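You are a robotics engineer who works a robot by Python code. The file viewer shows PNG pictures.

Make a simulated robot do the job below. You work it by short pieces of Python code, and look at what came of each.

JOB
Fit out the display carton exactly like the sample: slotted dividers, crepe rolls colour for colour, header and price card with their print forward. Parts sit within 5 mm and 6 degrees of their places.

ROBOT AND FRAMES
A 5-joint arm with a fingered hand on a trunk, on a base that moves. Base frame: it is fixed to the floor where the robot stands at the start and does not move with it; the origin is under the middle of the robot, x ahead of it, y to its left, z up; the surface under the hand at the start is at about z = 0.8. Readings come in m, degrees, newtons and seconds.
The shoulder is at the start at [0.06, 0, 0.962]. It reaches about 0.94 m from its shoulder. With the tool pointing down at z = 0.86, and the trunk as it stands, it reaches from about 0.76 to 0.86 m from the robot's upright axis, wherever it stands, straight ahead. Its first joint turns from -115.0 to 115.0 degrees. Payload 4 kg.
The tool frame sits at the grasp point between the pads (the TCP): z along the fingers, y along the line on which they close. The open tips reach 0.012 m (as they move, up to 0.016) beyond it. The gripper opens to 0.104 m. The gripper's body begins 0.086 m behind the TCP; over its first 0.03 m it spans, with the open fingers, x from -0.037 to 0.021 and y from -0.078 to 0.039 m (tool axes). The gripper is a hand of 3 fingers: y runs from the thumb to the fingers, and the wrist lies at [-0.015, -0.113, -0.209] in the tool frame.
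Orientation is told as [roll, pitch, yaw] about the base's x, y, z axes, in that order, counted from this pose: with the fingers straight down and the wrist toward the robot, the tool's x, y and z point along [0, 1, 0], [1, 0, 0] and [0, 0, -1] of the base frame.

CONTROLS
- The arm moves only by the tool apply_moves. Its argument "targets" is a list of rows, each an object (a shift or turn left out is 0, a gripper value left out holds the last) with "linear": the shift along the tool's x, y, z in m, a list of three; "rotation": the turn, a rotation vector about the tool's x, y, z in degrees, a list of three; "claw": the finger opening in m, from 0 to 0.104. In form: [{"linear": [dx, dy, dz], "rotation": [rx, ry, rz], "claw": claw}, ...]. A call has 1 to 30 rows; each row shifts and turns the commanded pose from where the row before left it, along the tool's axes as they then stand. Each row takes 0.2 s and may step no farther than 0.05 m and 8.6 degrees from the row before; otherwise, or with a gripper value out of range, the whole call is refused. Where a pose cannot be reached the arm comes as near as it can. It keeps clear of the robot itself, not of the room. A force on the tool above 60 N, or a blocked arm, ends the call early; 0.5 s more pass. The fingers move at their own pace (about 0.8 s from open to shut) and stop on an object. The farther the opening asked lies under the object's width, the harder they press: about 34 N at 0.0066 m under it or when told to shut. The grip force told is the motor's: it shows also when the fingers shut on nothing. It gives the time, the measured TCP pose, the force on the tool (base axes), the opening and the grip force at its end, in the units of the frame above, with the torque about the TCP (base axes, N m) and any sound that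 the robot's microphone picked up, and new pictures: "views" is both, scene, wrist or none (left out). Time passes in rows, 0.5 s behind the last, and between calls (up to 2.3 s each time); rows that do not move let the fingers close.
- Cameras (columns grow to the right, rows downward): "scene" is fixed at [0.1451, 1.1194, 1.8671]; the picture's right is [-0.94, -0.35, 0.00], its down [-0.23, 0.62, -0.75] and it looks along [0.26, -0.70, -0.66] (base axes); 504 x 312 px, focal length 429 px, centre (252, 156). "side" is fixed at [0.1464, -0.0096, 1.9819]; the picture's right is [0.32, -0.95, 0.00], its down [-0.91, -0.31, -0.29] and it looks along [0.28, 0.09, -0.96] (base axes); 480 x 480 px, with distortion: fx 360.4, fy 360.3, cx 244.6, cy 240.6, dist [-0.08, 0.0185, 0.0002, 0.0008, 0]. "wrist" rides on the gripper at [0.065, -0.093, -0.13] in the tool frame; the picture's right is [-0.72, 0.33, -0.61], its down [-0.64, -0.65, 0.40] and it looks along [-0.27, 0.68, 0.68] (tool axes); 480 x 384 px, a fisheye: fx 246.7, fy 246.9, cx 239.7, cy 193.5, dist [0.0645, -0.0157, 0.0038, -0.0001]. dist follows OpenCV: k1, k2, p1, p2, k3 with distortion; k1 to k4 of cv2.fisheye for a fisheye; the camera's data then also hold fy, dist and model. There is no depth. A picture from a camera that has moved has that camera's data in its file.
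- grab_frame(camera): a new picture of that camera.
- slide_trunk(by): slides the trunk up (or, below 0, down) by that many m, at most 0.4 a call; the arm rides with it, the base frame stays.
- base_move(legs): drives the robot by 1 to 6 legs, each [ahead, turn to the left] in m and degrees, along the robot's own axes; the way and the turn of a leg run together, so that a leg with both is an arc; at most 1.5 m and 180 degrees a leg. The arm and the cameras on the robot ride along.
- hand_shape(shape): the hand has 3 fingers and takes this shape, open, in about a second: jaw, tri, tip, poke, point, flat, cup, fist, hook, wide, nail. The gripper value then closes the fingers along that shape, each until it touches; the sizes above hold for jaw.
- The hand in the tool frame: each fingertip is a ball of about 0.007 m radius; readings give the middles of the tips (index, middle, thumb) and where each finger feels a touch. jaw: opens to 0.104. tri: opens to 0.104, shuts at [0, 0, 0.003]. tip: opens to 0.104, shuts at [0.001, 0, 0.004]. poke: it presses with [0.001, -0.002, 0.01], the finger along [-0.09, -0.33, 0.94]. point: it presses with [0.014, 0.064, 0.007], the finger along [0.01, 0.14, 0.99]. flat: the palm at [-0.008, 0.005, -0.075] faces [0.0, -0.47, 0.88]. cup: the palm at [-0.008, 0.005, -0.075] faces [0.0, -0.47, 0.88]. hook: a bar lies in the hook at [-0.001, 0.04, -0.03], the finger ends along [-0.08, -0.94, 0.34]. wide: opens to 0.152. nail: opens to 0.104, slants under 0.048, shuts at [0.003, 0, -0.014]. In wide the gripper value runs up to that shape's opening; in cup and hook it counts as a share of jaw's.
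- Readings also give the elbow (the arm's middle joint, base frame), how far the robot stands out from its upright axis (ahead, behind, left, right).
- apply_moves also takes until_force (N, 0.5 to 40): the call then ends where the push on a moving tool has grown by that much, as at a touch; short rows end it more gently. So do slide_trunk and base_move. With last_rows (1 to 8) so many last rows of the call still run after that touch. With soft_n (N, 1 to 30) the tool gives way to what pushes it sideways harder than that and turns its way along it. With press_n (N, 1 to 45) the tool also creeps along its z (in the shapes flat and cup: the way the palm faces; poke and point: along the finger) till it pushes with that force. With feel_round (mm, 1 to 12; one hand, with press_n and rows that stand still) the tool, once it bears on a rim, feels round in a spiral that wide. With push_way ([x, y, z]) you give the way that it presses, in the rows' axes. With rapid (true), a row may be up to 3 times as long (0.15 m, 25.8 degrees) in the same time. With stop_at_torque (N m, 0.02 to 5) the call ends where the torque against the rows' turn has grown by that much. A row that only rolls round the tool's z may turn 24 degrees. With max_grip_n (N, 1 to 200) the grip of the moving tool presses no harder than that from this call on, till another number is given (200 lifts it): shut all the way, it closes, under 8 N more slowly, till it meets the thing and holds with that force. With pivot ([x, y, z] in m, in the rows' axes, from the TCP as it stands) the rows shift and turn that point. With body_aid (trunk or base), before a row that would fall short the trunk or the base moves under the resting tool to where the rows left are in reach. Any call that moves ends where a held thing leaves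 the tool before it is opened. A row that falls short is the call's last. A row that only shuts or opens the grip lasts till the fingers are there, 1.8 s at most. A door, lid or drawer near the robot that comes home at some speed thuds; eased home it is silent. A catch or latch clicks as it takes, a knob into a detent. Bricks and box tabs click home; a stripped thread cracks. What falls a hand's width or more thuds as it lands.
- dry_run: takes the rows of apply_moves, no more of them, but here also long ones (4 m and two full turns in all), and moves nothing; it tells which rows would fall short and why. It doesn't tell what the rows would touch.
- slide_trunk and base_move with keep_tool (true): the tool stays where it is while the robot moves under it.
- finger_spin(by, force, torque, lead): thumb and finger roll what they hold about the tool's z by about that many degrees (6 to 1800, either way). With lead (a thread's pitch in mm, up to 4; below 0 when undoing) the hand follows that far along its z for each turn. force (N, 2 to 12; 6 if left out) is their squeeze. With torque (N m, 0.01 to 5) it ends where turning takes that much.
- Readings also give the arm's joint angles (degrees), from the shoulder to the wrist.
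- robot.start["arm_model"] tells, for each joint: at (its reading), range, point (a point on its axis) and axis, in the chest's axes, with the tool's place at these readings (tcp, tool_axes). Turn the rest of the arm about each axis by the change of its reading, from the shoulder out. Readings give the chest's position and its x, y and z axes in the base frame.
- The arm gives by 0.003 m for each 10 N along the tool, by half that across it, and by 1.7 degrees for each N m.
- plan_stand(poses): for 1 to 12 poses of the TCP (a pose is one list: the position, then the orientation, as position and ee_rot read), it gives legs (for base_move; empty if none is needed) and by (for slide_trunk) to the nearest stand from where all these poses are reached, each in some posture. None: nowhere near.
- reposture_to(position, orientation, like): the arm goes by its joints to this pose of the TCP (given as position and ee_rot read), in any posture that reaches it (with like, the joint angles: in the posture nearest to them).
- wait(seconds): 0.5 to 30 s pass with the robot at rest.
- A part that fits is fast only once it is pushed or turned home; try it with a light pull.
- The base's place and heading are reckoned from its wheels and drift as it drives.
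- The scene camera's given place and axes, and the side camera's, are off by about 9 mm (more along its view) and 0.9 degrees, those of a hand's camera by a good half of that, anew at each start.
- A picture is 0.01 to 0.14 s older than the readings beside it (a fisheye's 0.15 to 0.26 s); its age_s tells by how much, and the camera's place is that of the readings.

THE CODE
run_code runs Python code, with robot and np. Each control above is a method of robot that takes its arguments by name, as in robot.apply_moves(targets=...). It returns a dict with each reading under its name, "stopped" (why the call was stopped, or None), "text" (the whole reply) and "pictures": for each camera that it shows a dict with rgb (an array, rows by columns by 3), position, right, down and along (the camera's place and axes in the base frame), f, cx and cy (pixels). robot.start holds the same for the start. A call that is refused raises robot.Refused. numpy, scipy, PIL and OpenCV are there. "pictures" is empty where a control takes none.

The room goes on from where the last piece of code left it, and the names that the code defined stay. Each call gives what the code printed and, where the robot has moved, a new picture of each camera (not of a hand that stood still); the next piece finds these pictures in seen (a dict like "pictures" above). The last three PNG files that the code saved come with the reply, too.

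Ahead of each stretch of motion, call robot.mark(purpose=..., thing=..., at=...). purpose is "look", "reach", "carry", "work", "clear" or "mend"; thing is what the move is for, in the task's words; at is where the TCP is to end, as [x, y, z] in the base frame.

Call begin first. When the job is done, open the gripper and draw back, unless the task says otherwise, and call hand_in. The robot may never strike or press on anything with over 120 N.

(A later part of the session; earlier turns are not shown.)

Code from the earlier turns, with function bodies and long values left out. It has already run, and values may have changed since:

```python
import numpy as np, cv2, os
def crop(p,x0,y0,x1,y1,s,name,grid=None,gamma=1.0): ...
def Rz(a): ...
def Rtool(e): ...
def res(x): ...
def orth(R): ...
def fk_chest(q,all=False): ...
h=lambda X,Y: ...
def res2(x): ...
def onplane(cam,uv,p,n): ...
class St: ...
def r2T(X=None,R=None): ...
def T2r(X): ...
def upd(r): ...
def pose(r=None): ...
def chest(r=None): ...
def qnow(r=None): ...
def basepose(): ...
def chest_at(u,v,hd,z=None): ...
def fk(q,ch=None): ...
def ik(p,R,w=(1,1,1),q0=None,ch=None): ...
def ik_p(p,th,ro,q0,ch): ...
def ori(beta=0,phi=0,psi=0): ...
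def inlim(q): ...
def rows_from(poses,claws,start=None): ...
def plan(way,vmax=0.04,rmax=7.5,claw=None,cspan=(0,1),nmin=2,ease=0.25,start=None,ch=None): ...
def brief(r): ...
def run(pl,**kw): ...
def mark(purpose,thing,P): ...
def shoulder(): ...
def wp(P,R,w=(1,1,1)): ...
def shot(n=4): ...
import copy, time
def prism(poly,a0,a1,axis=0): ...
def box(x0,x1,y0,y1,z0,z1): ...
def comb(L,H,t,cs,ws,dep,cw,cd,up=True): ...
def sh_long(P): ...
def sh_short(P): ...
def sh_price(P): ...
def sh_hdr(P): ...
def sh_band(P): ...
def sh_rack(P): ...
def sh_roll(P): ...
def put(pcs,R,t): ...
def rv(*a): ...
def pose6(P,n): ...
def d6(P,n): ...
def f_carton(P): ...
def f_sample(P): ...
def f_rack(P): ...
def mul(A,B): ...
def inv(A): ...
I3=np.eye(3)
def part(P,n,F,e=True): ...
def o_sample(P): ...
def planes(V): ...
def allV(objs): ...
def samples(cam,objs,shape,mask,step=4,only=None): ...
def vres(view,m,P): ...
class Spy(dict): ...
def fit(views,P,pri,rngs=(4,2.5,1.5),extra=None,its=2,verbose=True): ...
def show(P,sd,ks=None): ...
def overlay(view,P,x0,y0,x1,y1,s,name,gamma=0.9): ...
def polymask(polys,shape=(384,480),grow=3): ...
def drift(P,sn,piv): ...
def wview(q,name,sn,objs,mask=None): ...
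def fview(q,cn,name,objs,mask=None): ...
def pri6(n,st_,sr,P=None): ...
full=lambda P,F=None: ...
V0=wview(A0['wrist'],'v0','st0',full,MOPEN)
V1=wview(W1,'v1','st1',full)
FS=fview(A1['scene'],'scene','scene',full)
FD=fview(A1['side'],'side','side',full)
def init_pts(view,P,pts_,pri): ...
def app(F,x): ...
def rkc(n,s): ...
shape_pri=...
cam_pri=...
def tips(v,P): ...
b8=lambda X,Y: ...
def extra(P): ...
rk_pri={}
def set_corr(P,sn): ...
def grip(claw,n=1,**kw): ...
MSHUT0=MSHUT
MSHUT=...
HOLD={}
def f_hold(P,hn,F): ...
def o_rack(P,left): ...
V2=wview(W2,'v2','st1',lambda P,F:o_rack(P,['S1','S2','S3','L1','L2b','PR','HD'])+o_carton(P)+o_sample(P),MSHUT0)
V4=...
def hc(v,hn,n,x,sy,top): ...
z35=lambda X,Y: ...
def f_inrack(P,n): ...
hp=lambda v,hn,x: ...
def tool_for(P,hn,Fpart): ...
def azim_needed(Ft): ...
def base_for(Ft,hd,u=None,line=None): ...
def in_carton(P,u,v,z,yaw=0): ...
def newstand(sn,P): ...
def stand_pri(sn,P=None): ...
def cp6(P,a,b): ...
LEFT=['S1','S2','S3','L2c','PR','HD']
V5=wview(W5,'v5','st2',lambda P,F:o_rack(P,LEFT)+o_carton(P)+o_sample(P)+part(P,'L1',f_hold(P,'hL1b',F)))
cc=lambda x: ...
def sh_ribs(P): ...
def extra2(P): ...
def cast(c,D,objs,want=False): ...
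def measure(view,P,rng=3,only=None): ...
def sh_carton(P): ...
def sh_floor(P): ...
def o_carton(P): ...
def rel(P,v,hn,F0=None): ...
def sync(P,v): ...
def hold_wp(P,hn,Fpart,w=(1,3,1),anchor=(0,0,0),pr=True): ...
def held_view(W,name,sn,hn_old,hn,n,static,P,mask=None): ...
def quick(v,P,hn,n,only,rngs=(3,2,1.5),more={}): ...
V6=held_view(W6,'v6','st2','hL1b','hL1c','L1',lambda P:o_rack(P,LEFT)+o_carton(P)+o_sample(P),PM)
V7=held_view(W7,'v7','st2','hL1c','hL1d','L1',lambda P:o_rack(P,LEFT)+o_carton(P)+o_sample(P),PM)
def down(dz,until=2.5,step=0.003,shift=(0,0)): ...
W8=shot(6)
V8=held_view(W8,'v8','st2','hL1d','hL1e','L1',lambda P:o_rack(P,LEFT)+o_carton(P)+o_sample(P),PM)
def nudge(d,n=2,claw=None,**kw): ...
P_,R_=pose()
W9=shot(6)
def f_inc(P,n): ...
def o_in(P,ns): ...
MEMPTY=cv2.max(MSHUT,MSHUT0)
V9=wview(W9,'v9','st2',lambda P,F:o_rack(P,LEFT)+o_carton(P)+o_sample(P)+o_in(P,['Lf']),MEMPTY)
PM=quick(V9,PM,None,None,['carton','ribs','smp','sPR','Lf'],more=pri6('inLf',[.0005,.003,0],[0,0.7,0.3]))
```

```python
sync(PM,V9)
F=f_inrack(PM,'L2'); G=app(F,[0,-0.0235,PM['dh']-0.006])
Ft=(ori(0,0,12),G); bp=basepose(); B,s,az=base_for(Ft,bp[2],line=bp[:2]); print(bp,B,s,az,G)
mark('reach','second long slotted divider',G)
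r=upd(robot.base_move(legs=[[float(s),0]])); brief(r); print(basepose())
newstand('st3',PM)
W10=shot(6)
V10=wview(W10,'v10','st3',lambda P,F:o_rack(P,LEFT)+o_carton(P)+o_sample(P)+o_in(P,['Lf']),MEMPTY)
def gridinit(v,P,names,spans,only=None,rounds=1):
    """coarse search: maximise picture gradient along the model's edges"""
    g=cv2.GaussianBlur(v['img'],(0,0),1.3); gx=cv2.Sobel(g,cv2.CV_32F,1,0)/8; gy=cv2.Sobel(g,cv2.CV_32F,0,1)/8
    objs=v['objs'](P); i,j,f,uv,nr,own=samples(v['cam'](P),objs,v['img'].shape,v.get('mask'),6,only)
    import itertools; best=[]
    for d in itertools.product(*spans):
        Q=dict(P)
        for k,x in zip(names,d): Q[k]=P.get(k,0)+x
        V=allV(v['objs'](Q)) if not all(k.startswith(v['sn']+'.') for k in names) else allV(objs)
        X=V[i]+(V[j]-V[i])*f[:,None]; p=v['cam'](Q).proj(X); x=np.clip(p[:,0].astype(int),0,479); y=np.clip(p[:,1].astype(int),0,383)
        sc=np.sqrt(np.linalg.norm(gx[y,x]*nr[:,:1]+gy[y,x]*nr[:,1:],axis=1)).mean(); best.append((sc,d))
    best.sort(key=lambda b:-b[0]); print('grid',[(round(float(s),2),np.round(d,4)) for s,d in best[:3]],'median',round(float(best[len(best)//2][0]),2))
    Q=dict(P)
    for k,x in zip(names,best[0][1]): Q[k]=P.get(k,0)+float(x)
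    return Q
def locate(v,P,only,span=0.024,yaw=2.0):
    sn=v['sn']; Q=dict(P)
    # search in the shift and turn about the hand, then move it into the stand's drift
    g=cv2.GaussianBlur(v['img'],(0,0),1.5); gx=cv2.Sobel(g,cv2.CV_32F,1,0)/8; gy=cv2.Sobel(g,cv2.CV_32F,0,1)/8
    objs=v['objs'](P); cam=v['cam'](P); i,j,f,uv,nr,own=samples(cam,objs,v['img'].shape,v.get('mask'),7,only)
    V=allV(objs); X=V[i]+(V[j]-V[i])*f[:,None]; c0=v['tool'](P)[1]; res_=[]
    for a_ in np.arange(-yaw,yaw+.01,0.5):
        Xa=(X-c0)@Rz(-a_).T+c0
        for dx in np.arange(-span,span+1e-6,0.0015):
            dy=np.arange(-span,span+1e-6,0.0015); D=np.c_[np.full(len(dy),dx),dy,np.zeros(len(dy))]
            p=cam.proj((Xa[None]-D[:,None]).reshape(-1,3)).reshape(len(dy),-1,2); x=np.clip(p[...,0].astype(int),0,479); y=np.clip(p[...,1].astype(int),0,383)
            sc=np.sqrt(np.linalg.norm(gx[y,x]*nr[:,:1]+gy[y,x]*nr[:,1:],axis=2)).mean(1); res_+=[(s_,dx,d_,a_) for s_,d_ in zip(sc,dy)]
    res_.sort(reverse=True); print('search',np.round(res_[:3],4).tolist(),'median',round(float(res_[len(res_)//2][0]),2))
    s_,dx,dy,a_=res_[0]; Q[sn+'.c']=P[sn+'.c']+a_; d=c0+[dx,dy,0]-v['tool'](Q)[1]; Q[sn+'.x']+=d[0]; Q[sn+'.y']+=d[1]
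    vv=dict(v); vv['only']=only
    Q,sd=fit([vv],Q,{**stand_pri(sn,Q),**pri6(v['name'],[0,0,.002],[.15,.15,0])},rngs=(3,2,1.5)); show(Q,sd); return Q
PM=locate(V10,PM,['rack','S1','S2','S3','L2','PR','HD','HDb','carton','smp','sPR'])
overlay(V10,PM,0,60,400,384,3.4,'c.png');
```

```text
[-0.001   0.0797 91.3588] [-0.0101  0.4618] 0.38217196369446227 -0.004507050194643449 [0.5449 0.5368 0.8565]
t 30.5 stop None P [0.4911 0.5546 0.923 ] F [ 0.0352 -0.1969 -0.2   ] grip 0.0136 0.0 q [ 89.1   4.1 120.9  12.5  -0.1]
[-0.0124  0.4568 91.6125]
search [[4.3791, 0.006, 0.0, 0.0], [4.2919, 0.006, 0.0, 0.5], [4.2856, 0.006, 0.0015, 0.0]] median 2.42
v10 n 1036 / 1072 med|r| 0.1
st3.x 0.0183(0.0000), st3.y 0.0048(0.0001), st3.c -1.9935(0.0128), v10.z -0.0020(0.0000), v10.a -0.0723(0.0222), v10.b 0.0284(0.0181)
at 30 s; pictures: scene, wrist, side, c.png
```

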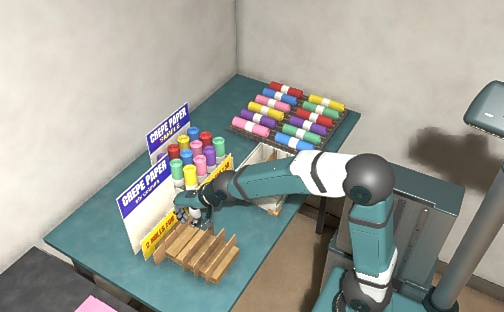

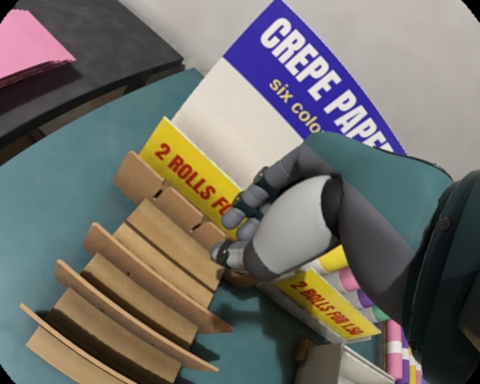

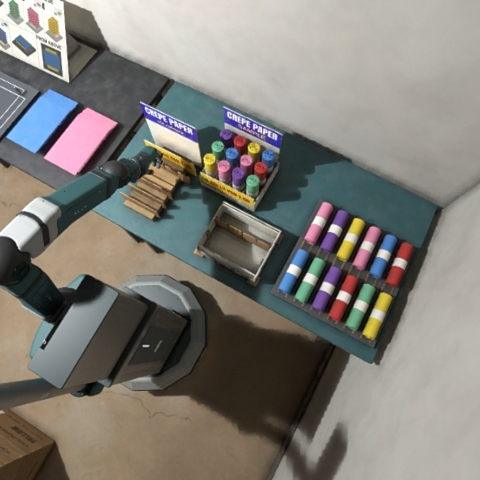

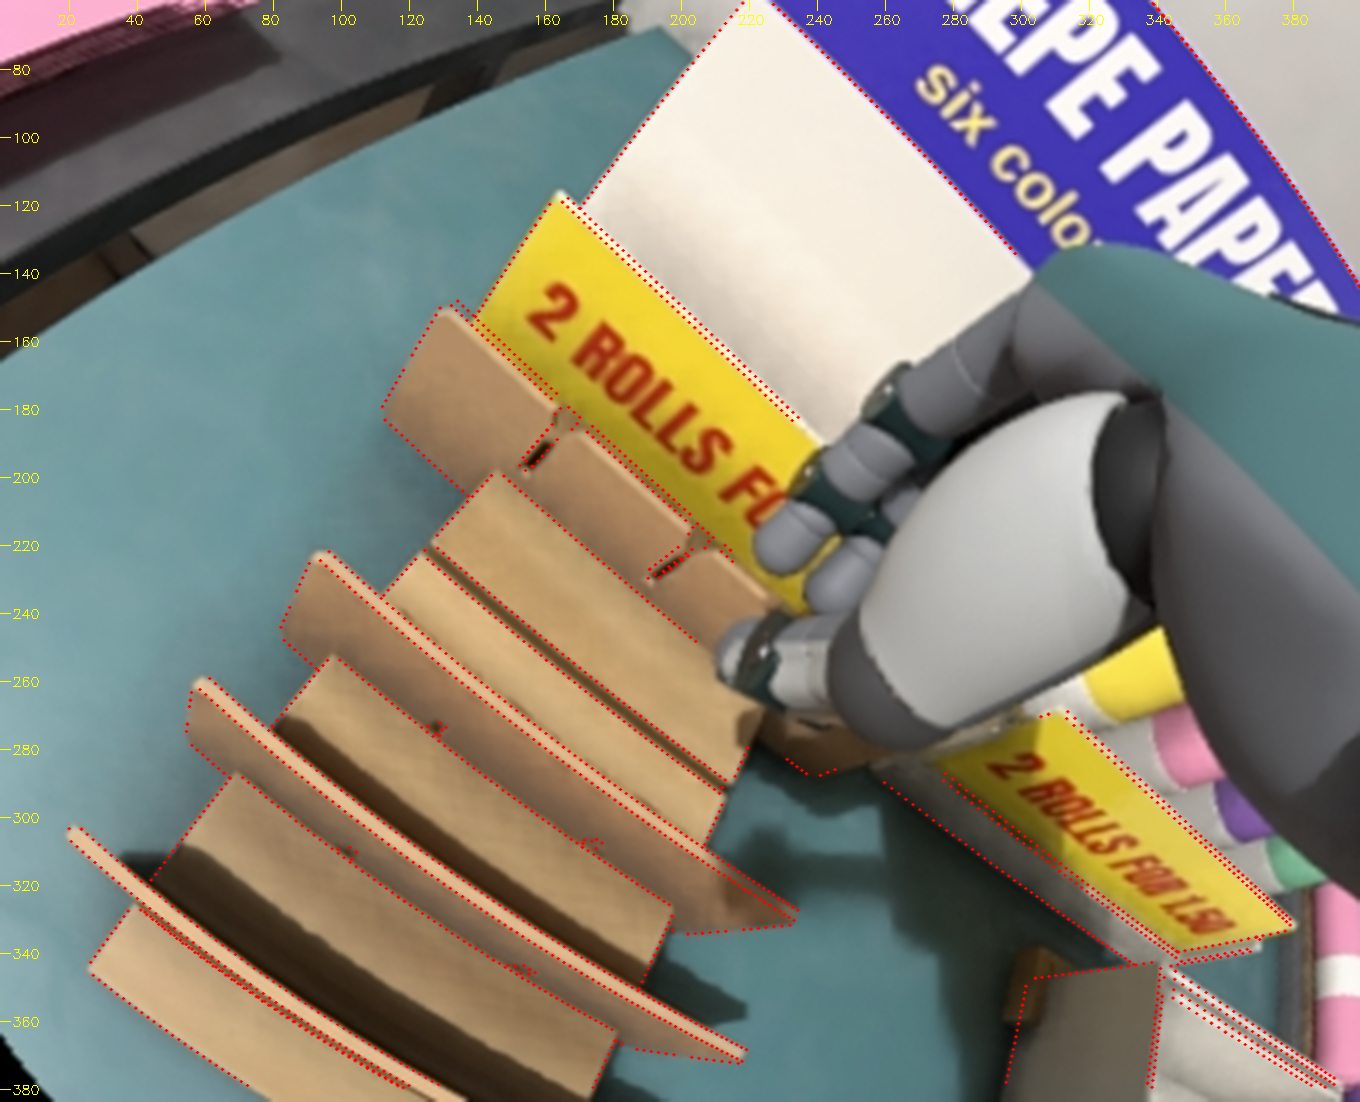

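```python
LEFT=['S1','S2','S3','L2','PR','HD']
PM.update({'rkL2c.b':0.5,'rkL2c.x':0.0003})
V4['objs']=lambda P:o_rack(P,LEFT)+o_carton(P)+o_sample(P)+part(P,'L1',f_hold(P,'hL1',V4['tool'](P)))
def extra2(P):
    r=list(extra(P))
    for hn,y0 in (('hL1',0.0002),('hL1b',0.0002),('hL1c',0.0005)): r.append((P[hn+'.x']-y0)/0.0005)
    return np.array(r)
VS=[V0,V1,V2,V4,V5,V6,V7,V8,V9,V10]
pri={**shape_pri,**cam_pri,**rk_pri,**stand_pri('st1'),**stand_pri('st2'),**stand_pri('st3'),**pri6('rkL2b',[.001,.001,0],[0,3,1]),**pri6('inLf',[.0005,.003,0],[0,0.7,0.3])}
for hn in('hL1','hL1b','hL1c','hL1d','hL1e'): pri.update(pri6(hn,[.002,.004,.004],[5,8,5]))
for v in VS: pri.update(pri6(v['name'],.0006,.1))
t0=time.time()
PM,sd=fit(VS+[FS,FD],PM,pri,rngs=(2.5,1.5),extra=extra2); print(time.time()-t0)
show(PM,sd,list(shape_pri)+list(cam_pri)+[k for k in sd if k[:2] in('st','in') or k[:4] in('rkL2','rkPR','rkHD')])
for v in VS: print(v['name'],d6(PM,v['name'])[:3]*1e3,np.degrees(d6(PM,v['name'])[3:]))
print(np.round(extra2(PM),1))
```

```text
v0 n 784 / 819 med|r| 0.13
v1 n 1192 / 1272 med|r| 0.11
v2 n 1145 / 1216 med|r| 0.09
v4 n 1155 / 1234 med|r| 0.09
v5 n 982 / 1033 med|r| 0.1
v6 n 1057 / 1119 med|r| 0.11
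v7 n 1039 / 1111 med|r| 0.1
v8 n 1049 / 1130 med|r| 0.1
v9 n 925 / 995 med|r| 0.1
v10 n 1058 / 1085 med|r| 0.11
scene n 843 / 972 med|r| 0.14
side n 790 / 935 med|r| 0.15
37.228007078170776
zt 0.7962(0.0008), ll 0.2058(0.0005), sl 0.1535(0.0004), dh 0.0619(0.0002), pit 0.0533(0.0001), hw 0.2060(0.0005), ph 0.0881(0.0003), hh 0.2407(0.0006), hb 0.0791(0.0002), iu 0.1571(0.0004), iv 0.2105(0.0005), ch 0.0697(0.0002), gap 0.0045(0.0000), gapf 0.0045(0.0000), lip 0.0254(0.0001), pz 0.0033(0.0002), rg 0.0042(0.0001), rw 0.0041(0.0000), rh 0.0693(0.0003), rd 0.0071(0.0000), dt 0.0031(0.0000), ct 0.0032(0.0000), wt 0.0040(0.0000), ws 0.0042(0.0000), sdep 0.0314(0.0001), chw 0.0025(0.0006), chd 0.0068(0.0015), rp 0.0404(0.0001), kl 0.1202(0.0003), kh 0.0289(0.0002), k0 0.0190(0.0001), hu0 0.2432(0.0006), r0 0.3838(0.0014), rv 0.5584(0.0013), ryaw -0.0720(0.1585), cu 0.4338(0.0007), cv 0.1959(0.0008), cyaw -0.0080(0.1570), su 0.6572(0.0009), sv 0.3176(0.0009), syaw -0.2442(0.1575), fl 0.0035(0.0001), rz 0.0051(0.0001), rc 0.0076(0.0003), scene.x -0.0035(0.0033), scene.y 0.0000(0.0024), scene.z -0.0039(0.0037), scene.a -0.2819(0.0952), scene.b -0.0238(0.1239), scene.c -0.1332(0.1273), side.x -0.0083(0.0026), side.y 0.0049(0.0027), side.z -0.0019(0.0029), side.a -0.0264(0.1238), side.b 0.4462(0.1195), side.c -0.0622(0.1526), wc.x 0.0035(0.0004), wc.y 0.0046(0.0006), wc.z -0.0049(0.0007), wc.a -0.1677(0.1085), wc.b -0.2957(0.0839), wc.c -0.0395(0.1095), wf 0.0004(0.0004), wcx 0.4582(0.2280), wcy 0.8609(0.1967), rkL2.x 0.0002(0.0001), rkL2.y -0.0002(0.0001), rkL2.b -0.1444(0.1085), rkL2.c -0.0199(0.0395), rkPR.x 0.0002(0.0001), rkPR.y -0.0003(0.0001), rkPR.b -0.3401(0.1006), rkPR.c -0.0613(0.0426), rkHD.x -0.0008(0.0003), rkHD.y -0.0000(0.0001), rkHD.b 1.1575(0.0746), rkHD.c 0.2078(0.0558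), st1.x 0.0176(0.0013), st1.y 0.0049(0.0016), st1.c -1.9727(0.1146), st2.x 0.0017(0.0007), st2.y 0.0024(0.0012), st2.c -1.9535(0.1059), st3.x 0.0186(0.0014), st3.y 0.0035(0.0019), st3.c -2.0799(0.1416), rkL2b.x -0.0002(0.0004), rkL2b.y -0.0001(0.0001), rkL2b.b 2.5017(0.3783), rkL2b.c -0.0627(0.1050), inLf.x 0.0008(0.0001), inLf.y 0.0006(0.0001), inLf.b -0.0036(0.0844), inLf.c -0.0498(0.0353)
v0 [-0.1307  0.0525  0.8541] [ 0.0073  0.0556 -0.061 ]
v1 [ 0.8729  0.0626 -1.1749] [ 0.0397 -0.0048  0.0368]
v2 [-0.2872 -0.1049 -2.4324] [ 0.23   -0.0626  0.0506]
v4 [-0.5894  0.0357 -2.3169] [-0.1804 -0.0358 -0.0606]
v5 [0.8673 0.3129 1.2811] [ 0.0001 -0.0541 -0.0173]
v6 [-0.7328  0.9549  1.1069] [-0.0318  0.029   0.0819]
v7 [0.0079 0.2696 1.429 ] [0.0507 0.004  0.0207]
v8 [-0.8899 -0.981   1.7673] [-0.0309  0.0509 -0.0191]
v9 [ 0.825  -0.9694  2.2218] [ 0.0241  0.0556 -0.0359]
v10 [-0.0038  0.2678 -2.7562] [-0.0793 -0.0123  0.0013]
[ 0.4 -0.1 -0.4  1.4  0.2  0.1 -0.1 -0.2 -0.8 -0.4  0.9 -1.2  0.8 -1.3  1.2  0.5  0.6 -0.6 -0.5  0.9  0.2  1.1 -0.9  0.4  0.5  0.8 -0.2]
at 30 s; pictures: none, as the robot has not moved
```

```python
sync(PM,V10)
F=f_inrack(PM,'L2'); G=app(F,[-0.0028,-0.0235,PM['dh']-0.007]); Rg=ori(0,0,15)
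print(G,ik(G,Rg,(3,3,1)))
r=run(plan([wp(G+[0,0,0.042],Rg,(3,3,1)),wp(G+[0,0,0.028],Rg,(3,3,1))],vmax=0.018,rmax=4))
W11=shot(4)
V11=wview(W11,'v11','st3',lambda P,F:o_rack(P,LEFT)+o_carton(P)+o_sample(P)+o_in(P,['Lf']),MEMPTY); cp6(PM,'v10','v11')
PM=quick(V11,PM,None,None,['rack','S1','S2','S3','L2','PR','HD','HDb'])
print(V11['tool'](PM)[1]-G)
overlay(V11,PM,0,60,400,384,3.4,'c.png');
```

```text
[0.5425 0.5345 0.8563] (array([ 91.1383,  16.2646, 123.7016, -11.9738,   0.0669]), array([0.0294, 0.0001, 0.3073]), array([ 0., -0.,  0.]))
t 32.0 stop None P [0.5425 0.535  0.8861] F [-0.8227  0.0561 -0.2   ] grip 0.0136 0.0 q [ 91.2  12.7 122.6  -7.4   0.1]
   joints allow a turn about the tool's z of [0.0, 0.0]
   err mm [-0.0839  0.4674  1.8271] deg [ 0.068  -0.1998 -0.1259] rows 6
v11 n 1011 / 1054 med|r| 0.15
v11.x 0.0000(0.0000), v11.y 0.0001(0.0000), v11.z -0.0018(0.0000), v11.a 0.1810(0.0196), v11.b -0.1766(0.0235), v11.c -0.0026(0.0132)
[-0.0004  0.0005  0.0288]
at 32 s; pictures: scene, wrist, side, c.png
```

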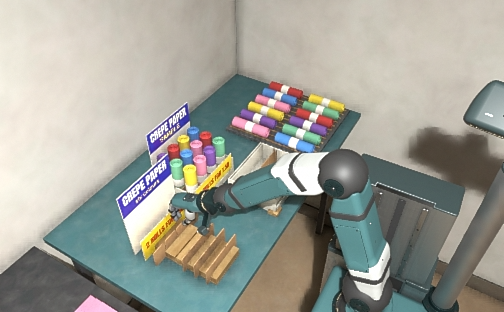

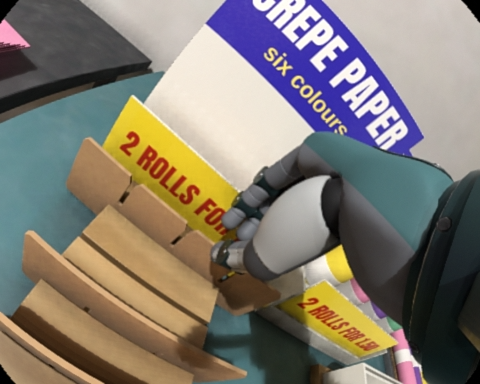

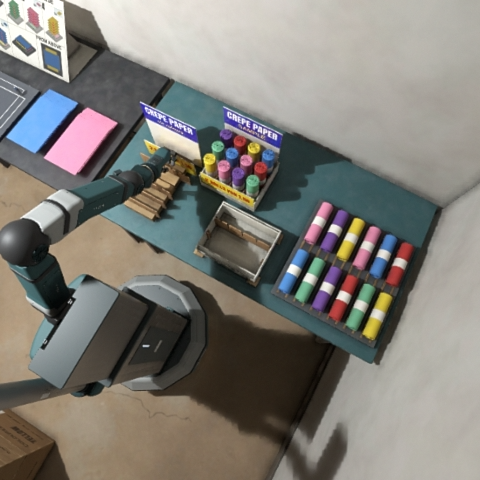

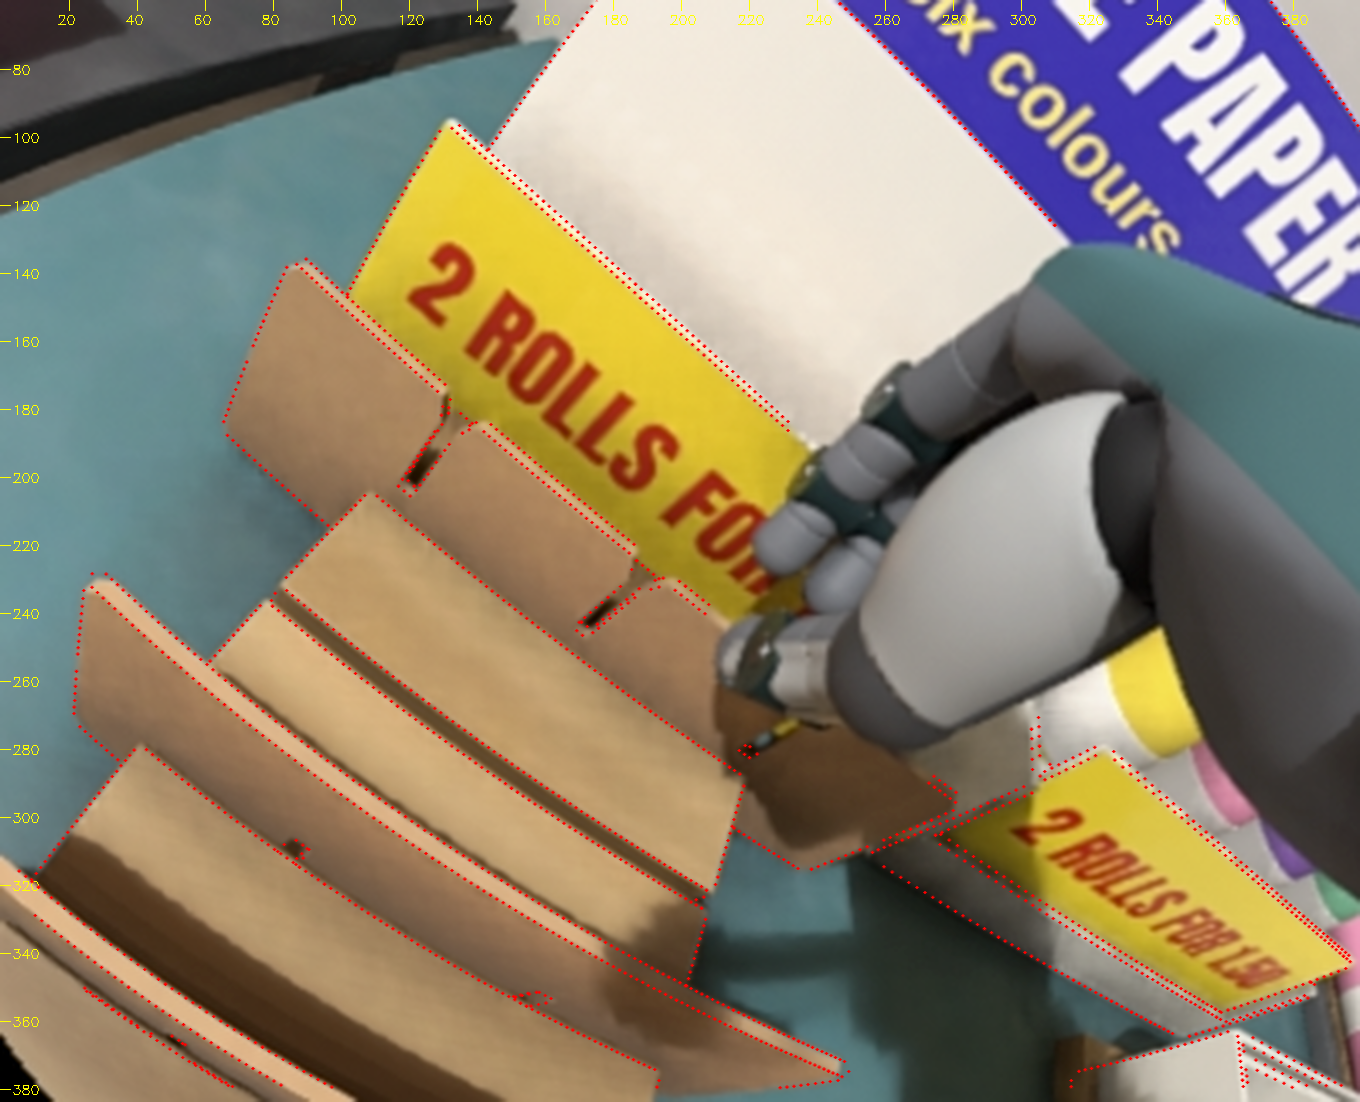

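```python
sync(PM,V11)
r=run(plan([wp(G,Rg,(3,3,1))],vmax=0.005,ease=0.1),until_force=4)
if not r['stopped']: r=grip(0.0,max_grip_n=20)
W12=shot(3); crop(W12,0,60,400,384,3.4,'c.png',20,0.9)
```

```text
t 33.9 stop None P [0.5434 0.535  0.8548] F [-0.865   0.8612  0.2   ] grip 0.0136 0.2 q [ 91.1  16.4 123.6 -12.    0.2]
   joints allow a turn about the tool's z of [0.0, 0.0]
   err mm [ 0.8981  0.4574 -1.4792] deg [ 0.0613  0.0003 -0.0883] rows 7
t 35.1 stop None P [0.5433 0.535  0.8549] F [-0.4114  0.0281  0.8   ] grip 0.0016 20.1 q [ 91.1  16.4 123.6 -12.    0.1]
   mean force [0.28, 0.09, 0.52]
   touch [[0.0056, 0.001, 0.0021], [-0.0113, 0.0011, 0.0024], [-0.0006, -0.0021, 0.003]]
   joints allow a turn about the tool's z of [0.0, 0.0]
   tips [[0.0059, 0.0041, 0.0032], [-0.0109, 0.006, 0.0047], [-0.0002, -0.0069, 0.0025]]
at 35 s; pictures: scene, wrist, side, c.png
```

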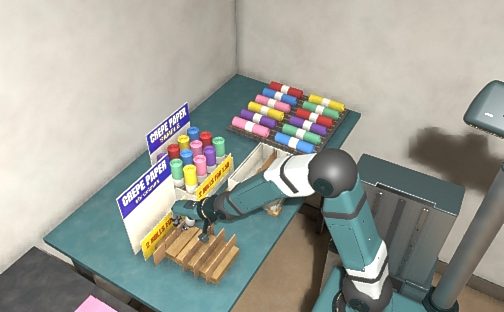

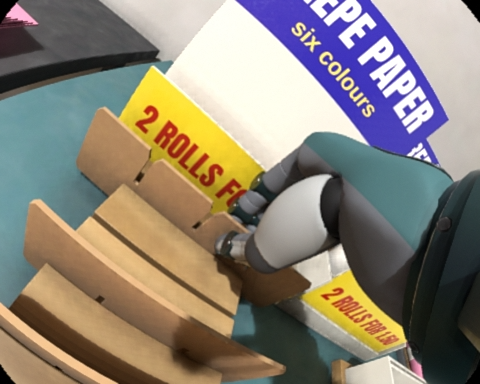

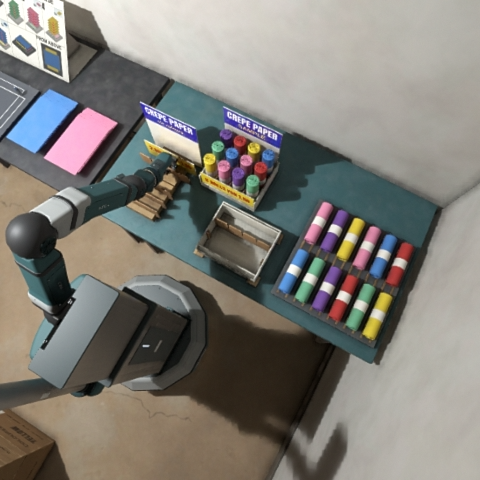

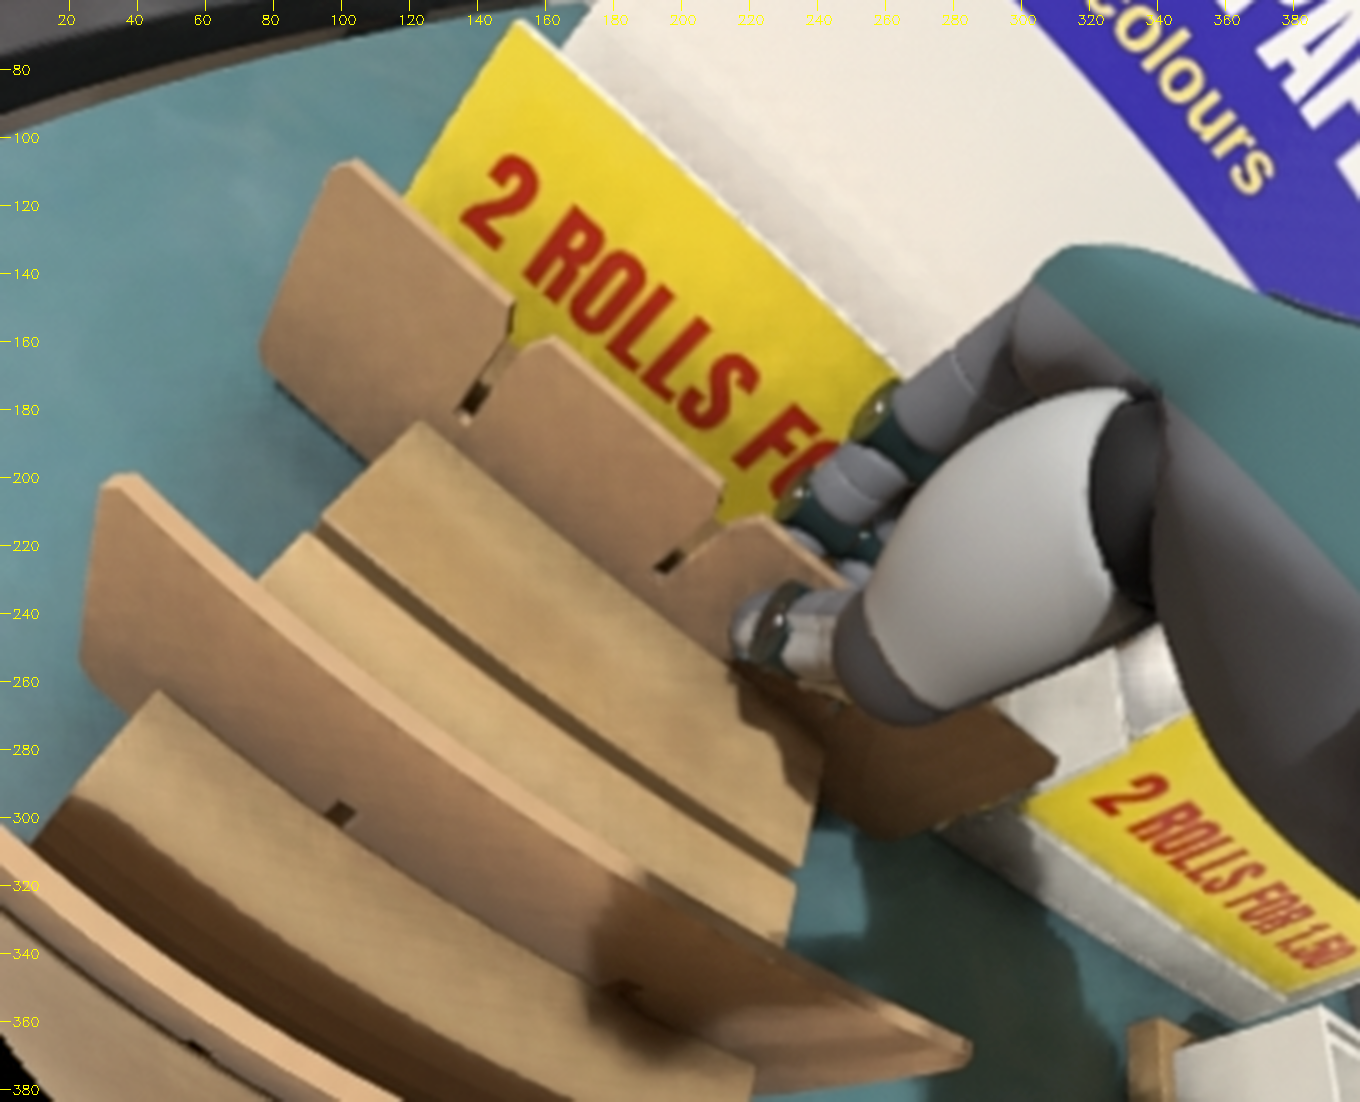

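```python
P_,R_=pose()
mark('carry','second long slotted divider',[0.407,0.172,0.856])
r=run(plan([wp(P_+[0,0,0.04],R_),wp(P_+[-0.002,0,0.07],R_),wp([0.47,P_[1],P_[2]+0.09],ori(0,0,10),(5,5,1))],vmax=0.025))
W13=shot(6)
LEFT=['S1','S2','S3','PR','HD']
HOLD['hL2']=HOLD['hL1']; cp6(PM,'hL1c','hL2')
V13=wview(W13,'v13','st3',lambda P,F:o_rack(P,LEFT)+o_carton(P)+o_sample(P)+o_in(P,['Lf'])+part(P,'L2',f_hold(P,'hL2',F))); cp6(PM,'v10','v13')
overlay(V13,PM,0,60,400,384,3.4,'c.png');
```

```text
t 37.2 stop None P [0.4703 0.534  0.9444] F [-0.661   0.2882 -0.2   ] grip 0.0009 19.5 q [ 91.1  -3.3 127.7   8.8  -0.2]
   touch [[0.0072, 0.0015, 0.0019], [-0.0114, 0.0012, 0.0023], [0.0006, -0.0019, 0.0024]]
   joints allow a turn about the tool's z of [0.0, 0.0]
   err mm [ 0.3459 -1.0348 -0.5   ] deg [-0.2196  0.198   0.0173] rows 8
at 37 s; pictures: scene, wrist, side, c.png
```

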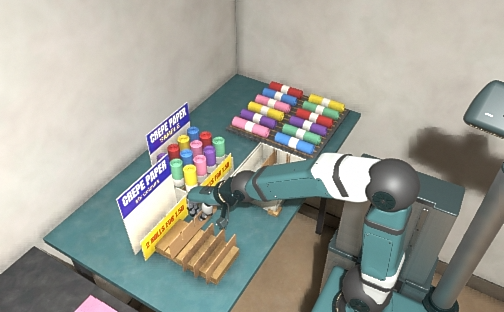

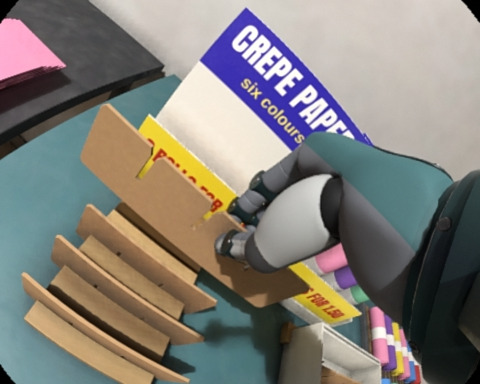

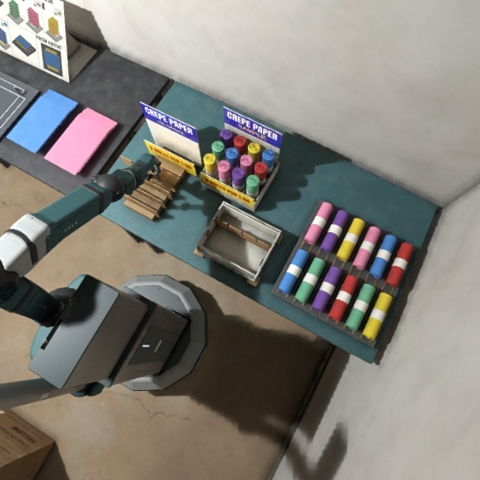

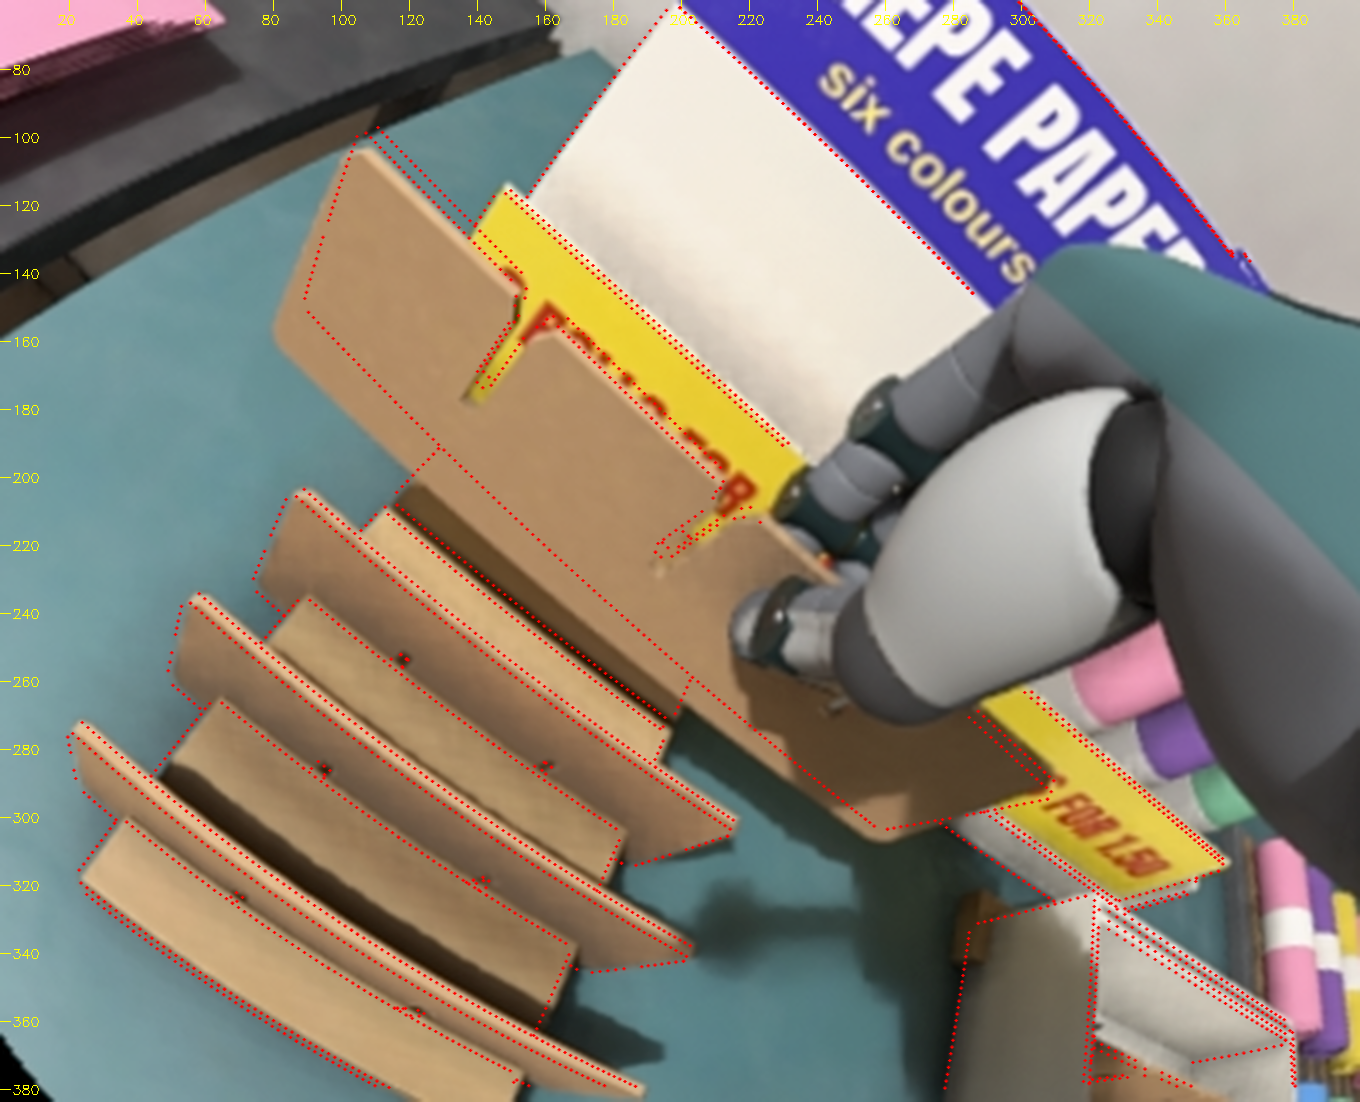

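```python
z34=lambda X,Y:(X/3.4,60+Y/3.4)
PM=init_pts(V13,PM,[(hc(V13,'hL2','L',0,1,1),z34(359,148)),(hc(V13,'hL2','L',-.0015,1,0),z34(273,338)),(hc(V13,'hL2','L',-.0015,-1,0),z34(877,842)),
  (hp(V13,'hL2',lambda P:[0,P['pit'],P['dh']-P['sdep']]),z34(471,403)),(hp(V13,'hL2',lambda P:[0,P['pit']-.0045,P['dh']]),z34(556,332)),(hp(V13,'hL2',lambda P:[0,-.0045,P['dh']]),z34(760,515))],pri6('hL2',[.001,.004,.004],[3,12,5]))
PM=quick(V13,PM,'hL2','L2',['rack','S1','S2','S3','PR','HD','HDb'])
overlay(V13,PM,0,60,400,384,3.4,'c.png')
sync(PM,V13)
Ft=tool_for(PM,'hL2',in_carton(PM,-PM['pit']/2,0.0006,PM['fl']))
bp=basepose(); B,s,az=base_for(Ft,bp[2],line=bp[:2]); print(bp,B,s,az,Ft[1])
for dz in(0,-0.05,-0.1): print(dz,ik(Ft[1],Ft[0],ch=chest_at(*B,bp[2],chest()[0][2]+dz)))
```

```text
init {'hL2.x': 0.0012, 'hL2.y': 0.0007, 'hL2.z': 0.0011, 'hL2.a': 0.0531, 'hL2.b': 9.0177, 'hL2.c': -2.1434} [-0.4 -1.2  0.2  0.2  0.   0.1  0.6  0.6 -0.1 -0.1 -0.4  0.6]
v13 n 1280 / 1330 med|r| 0.1
v13.x 0.0013(0.0001), v13.y -0.0010(0.0000), v13.z -0.0019(0.0001), v13.a -0.2698(0.0206), v13.b -0.1360(0.0288), v13.c 0.1505(0.0164), hL2.x 0.0007(0.0001), hL2.y 0.0010(0.0001), hL2.z 0.0020(0.0001), hL2.a 0.3196(0.0563), hL2.b 9.7004(0.0643), hL2.c -1.9548(0.0449)
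[-0.0085  0.4569 91.485 ] [0.001  0.0891] -0.36794481340359086 1.4505677533033237 [0.4067 0.174  0.8521]
0 (array([ 90.0424,  -3.172 , 146.3945,  -9.9242,  -0.672 ]), array([-0.0057, -0.0001, -0.0053]), array([-0.,  0.,  0.]))
-0.05 (array([ 90.0424, -10.7527, 143.0739,   0.9771,  -0.672 ]), array([-0.0057, -0.0001, -0.0053]), array([-0.,  0.,  0.]))
-0.1 (array([ 90.0424, -16.3108, 138.4409,  11.1682,  -0.672 ]), array([-0.0057, -0.0001, -0.0053]), array([-0.,  0.,  0.]))
at 37 s; pictures: c.png
```

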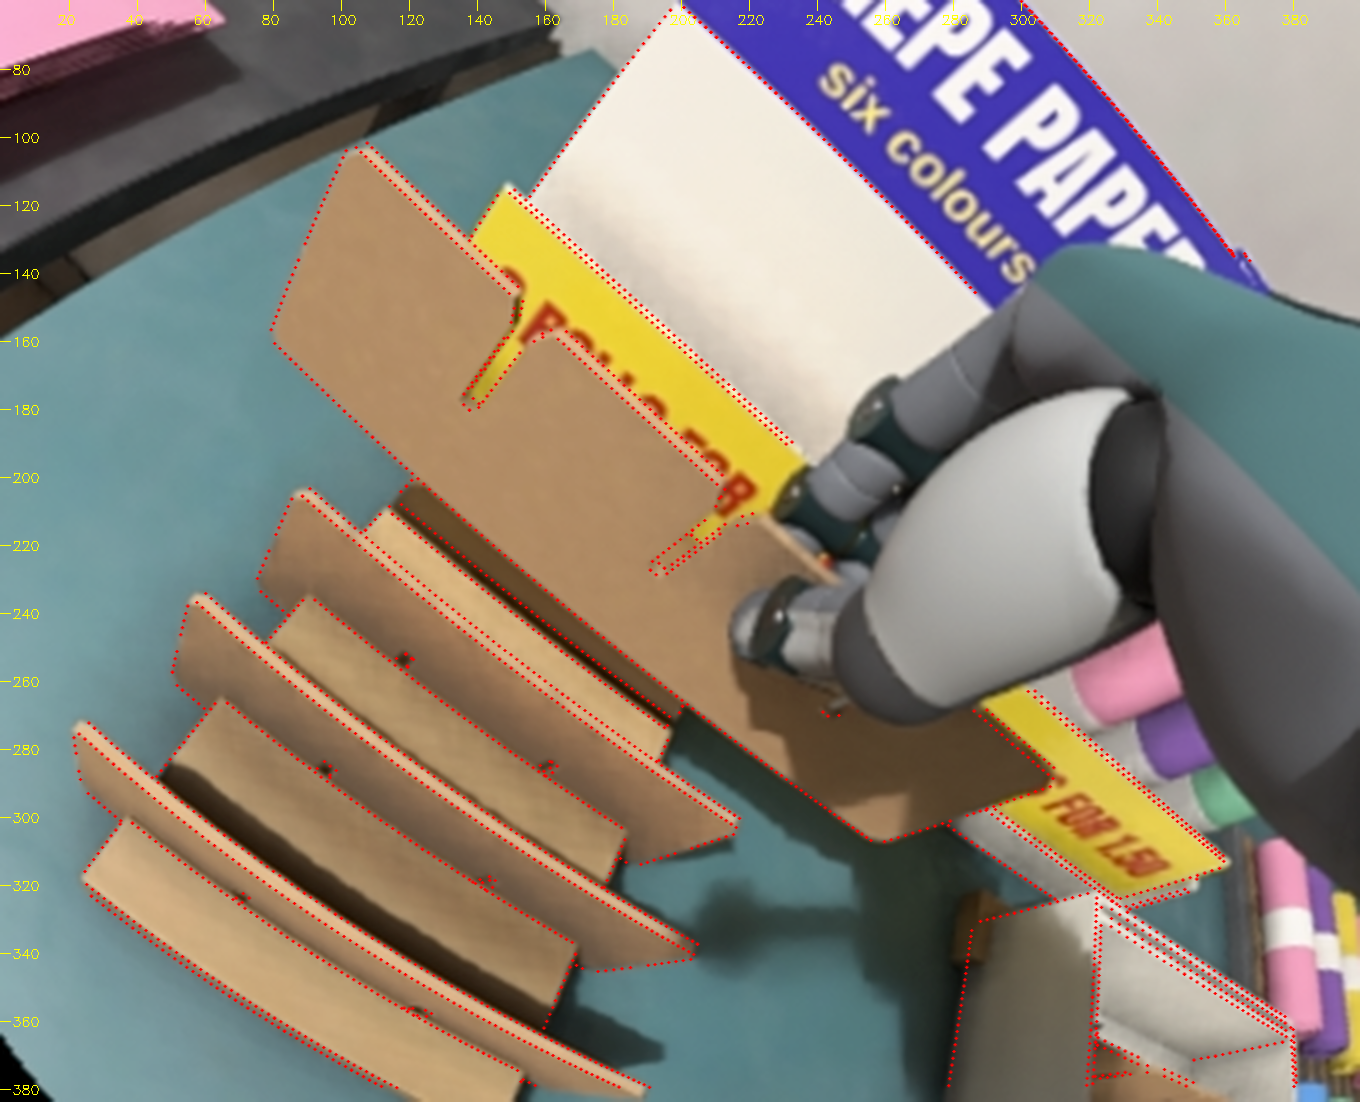

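```python
def arc_end(bp,s,t):
    h0=np.radians(bp[2]); a=np.radians(t); ch_=s*np.sinc(a/2/np.pi)
    return np.array([bp[0]+ch_*np.cos(h0+a/2),bp[1]+ch_*np.sin(h0+a/2),bp[2]+t])
def shoulder_of(b): return b[:2]+0.06*np.array([np.cos(np.radians(b[2])),np.sin(np.radians(b[2]))])
def arc_for(Ft,t,bp=None,daz=0):
    from scipy.optimize import brentq
    bp=basepose() if bp is None else bp; az,wpt=azim_needed(Ft); az+=daz; n=np.array([-np.sin(np.radians(az)),np.cos(np.radians(az))])
    s=brentq(lambda s:(wpt[:2]-shoulder_of(arc_end(bp,s,t)))@n,-1.4,1.4); b=arc_end(bp,s,t)
    print('arc',round(s,4),t,'ends',b,'az',round(az,2),'q',ik(Ft[1],Ft[0],ch=chest_at(*b))[0]); return s,b
s,b=arc_for(Ft,-10,daz=0.5)
BASELOG=[]
def drive(legs,sn):
    b0=basepose(); r=upd(robot.base_move(legs=[[float(a),float(b)] for a,b in legs])); brief(r); e=b0
    for a,b in legs: e=arc_end(e,a,b)
    print('planned',e,'by wheels',basepose()); BASELOG.append((sn,b0,legs,e,basepose())); newstand(sn,PM); return r
r=drive([[s/0.985,-10]],'st4')
W14=shot(6)
STAT=lambda left,ins:(lambda P:o_rack(P,left)+o_carton(P)+o_sample(P)+o_in(P,ins))
V14=held_view(W14,'v14','st4','hL2','hL2b','L2',STAT(LEFT,['Lf']),PM)
PM=locate(V14,PM,['carton','ribs','smp','sPR','Lf'])
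PM=quick(V14,PM,'hL2b','L2',['carton','ribs','smp','sPR','Lf'])
sync(PM,V14); print(basepose(),rel(PM,V14,'hL2b'))
overlay(V14,PM,0,40,400,384,3.4,'c.png')
w1=hold_wp(PM,'hL2b',in_carton(PM,-PM['pit']/2,0.0006,PM['ch']+0.005),w=(1,3,1.1))
```

```text
arc -0.3714 -10 ends [-0.0312  0.0867 81.485 ] az 1.95 q [ 79.7293   0.2268 142.6053  -9.5333  -0.445 ]
t 39.8 stop None P [0.4537 0.0749 0.9442] F [0.1265 0.429  0.3   ] grip 0.0009 20.2 q [ 91.1  -3.4 127.8   8.8  -0.3]
   touch [[0.0073, 0.0004, 0.0029], [-0.0114, 0.0007, 0.0036], [0.0005, -0.0018, 0.0026]]
planned [-0.0316  0.081  81.485 ] by wheels [-0.0282  0.0818 81.2974]
search [[4.8881, -0.0045, -0.0015, 0.5], [4.8878, -0.006, -0.0015, 0.0], [4.7897, -0.006, 0.0, 0.0]] median 2.5
v14 n 643 / 667 med|r| 0.12
st4.x -0.0017(0.0001), st4.y 0.0034(0.0002), st4.c -1.9823(0.0140), v14.z -0.0007(0.0001), v14.a 0.0118(0.0340), v14.b -0.0526(0.0380)
v14 n 1108 / 1161 med|r| 0.12
v14.x -0.0000(0.0001), v14.y 0.0000(0.0001), v14.z -0.0006(0.0001), v14.a 0.0159(0.0297), v14.b -0.0469(0.0338), v14.c 0.0021(0.0118), hL2b.x 0.0009(0.0001), hL2b.y 0.0010(0.0000), hL2b.z 0.0020(0.0001), hL2b.a 0.2035(0.0670), hL2b.b 9.6788(0.0756), hL2b.c -2.0257(0.0489)
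[-0.0337  0.08   81.395 ] (array([ 19.5104, -99.9449,  96.3887]), array([  0.1294,  -0.0195, -11.5827]))
  wp [0.4068 0.1735 0.923 ] turn err [0.5222 0.0026 0.4095] q [ 78.879   -8.7814 137.4146   4.6735   0.171 ]
at 40 s; pictures: scene, wrist, side, c.png
```

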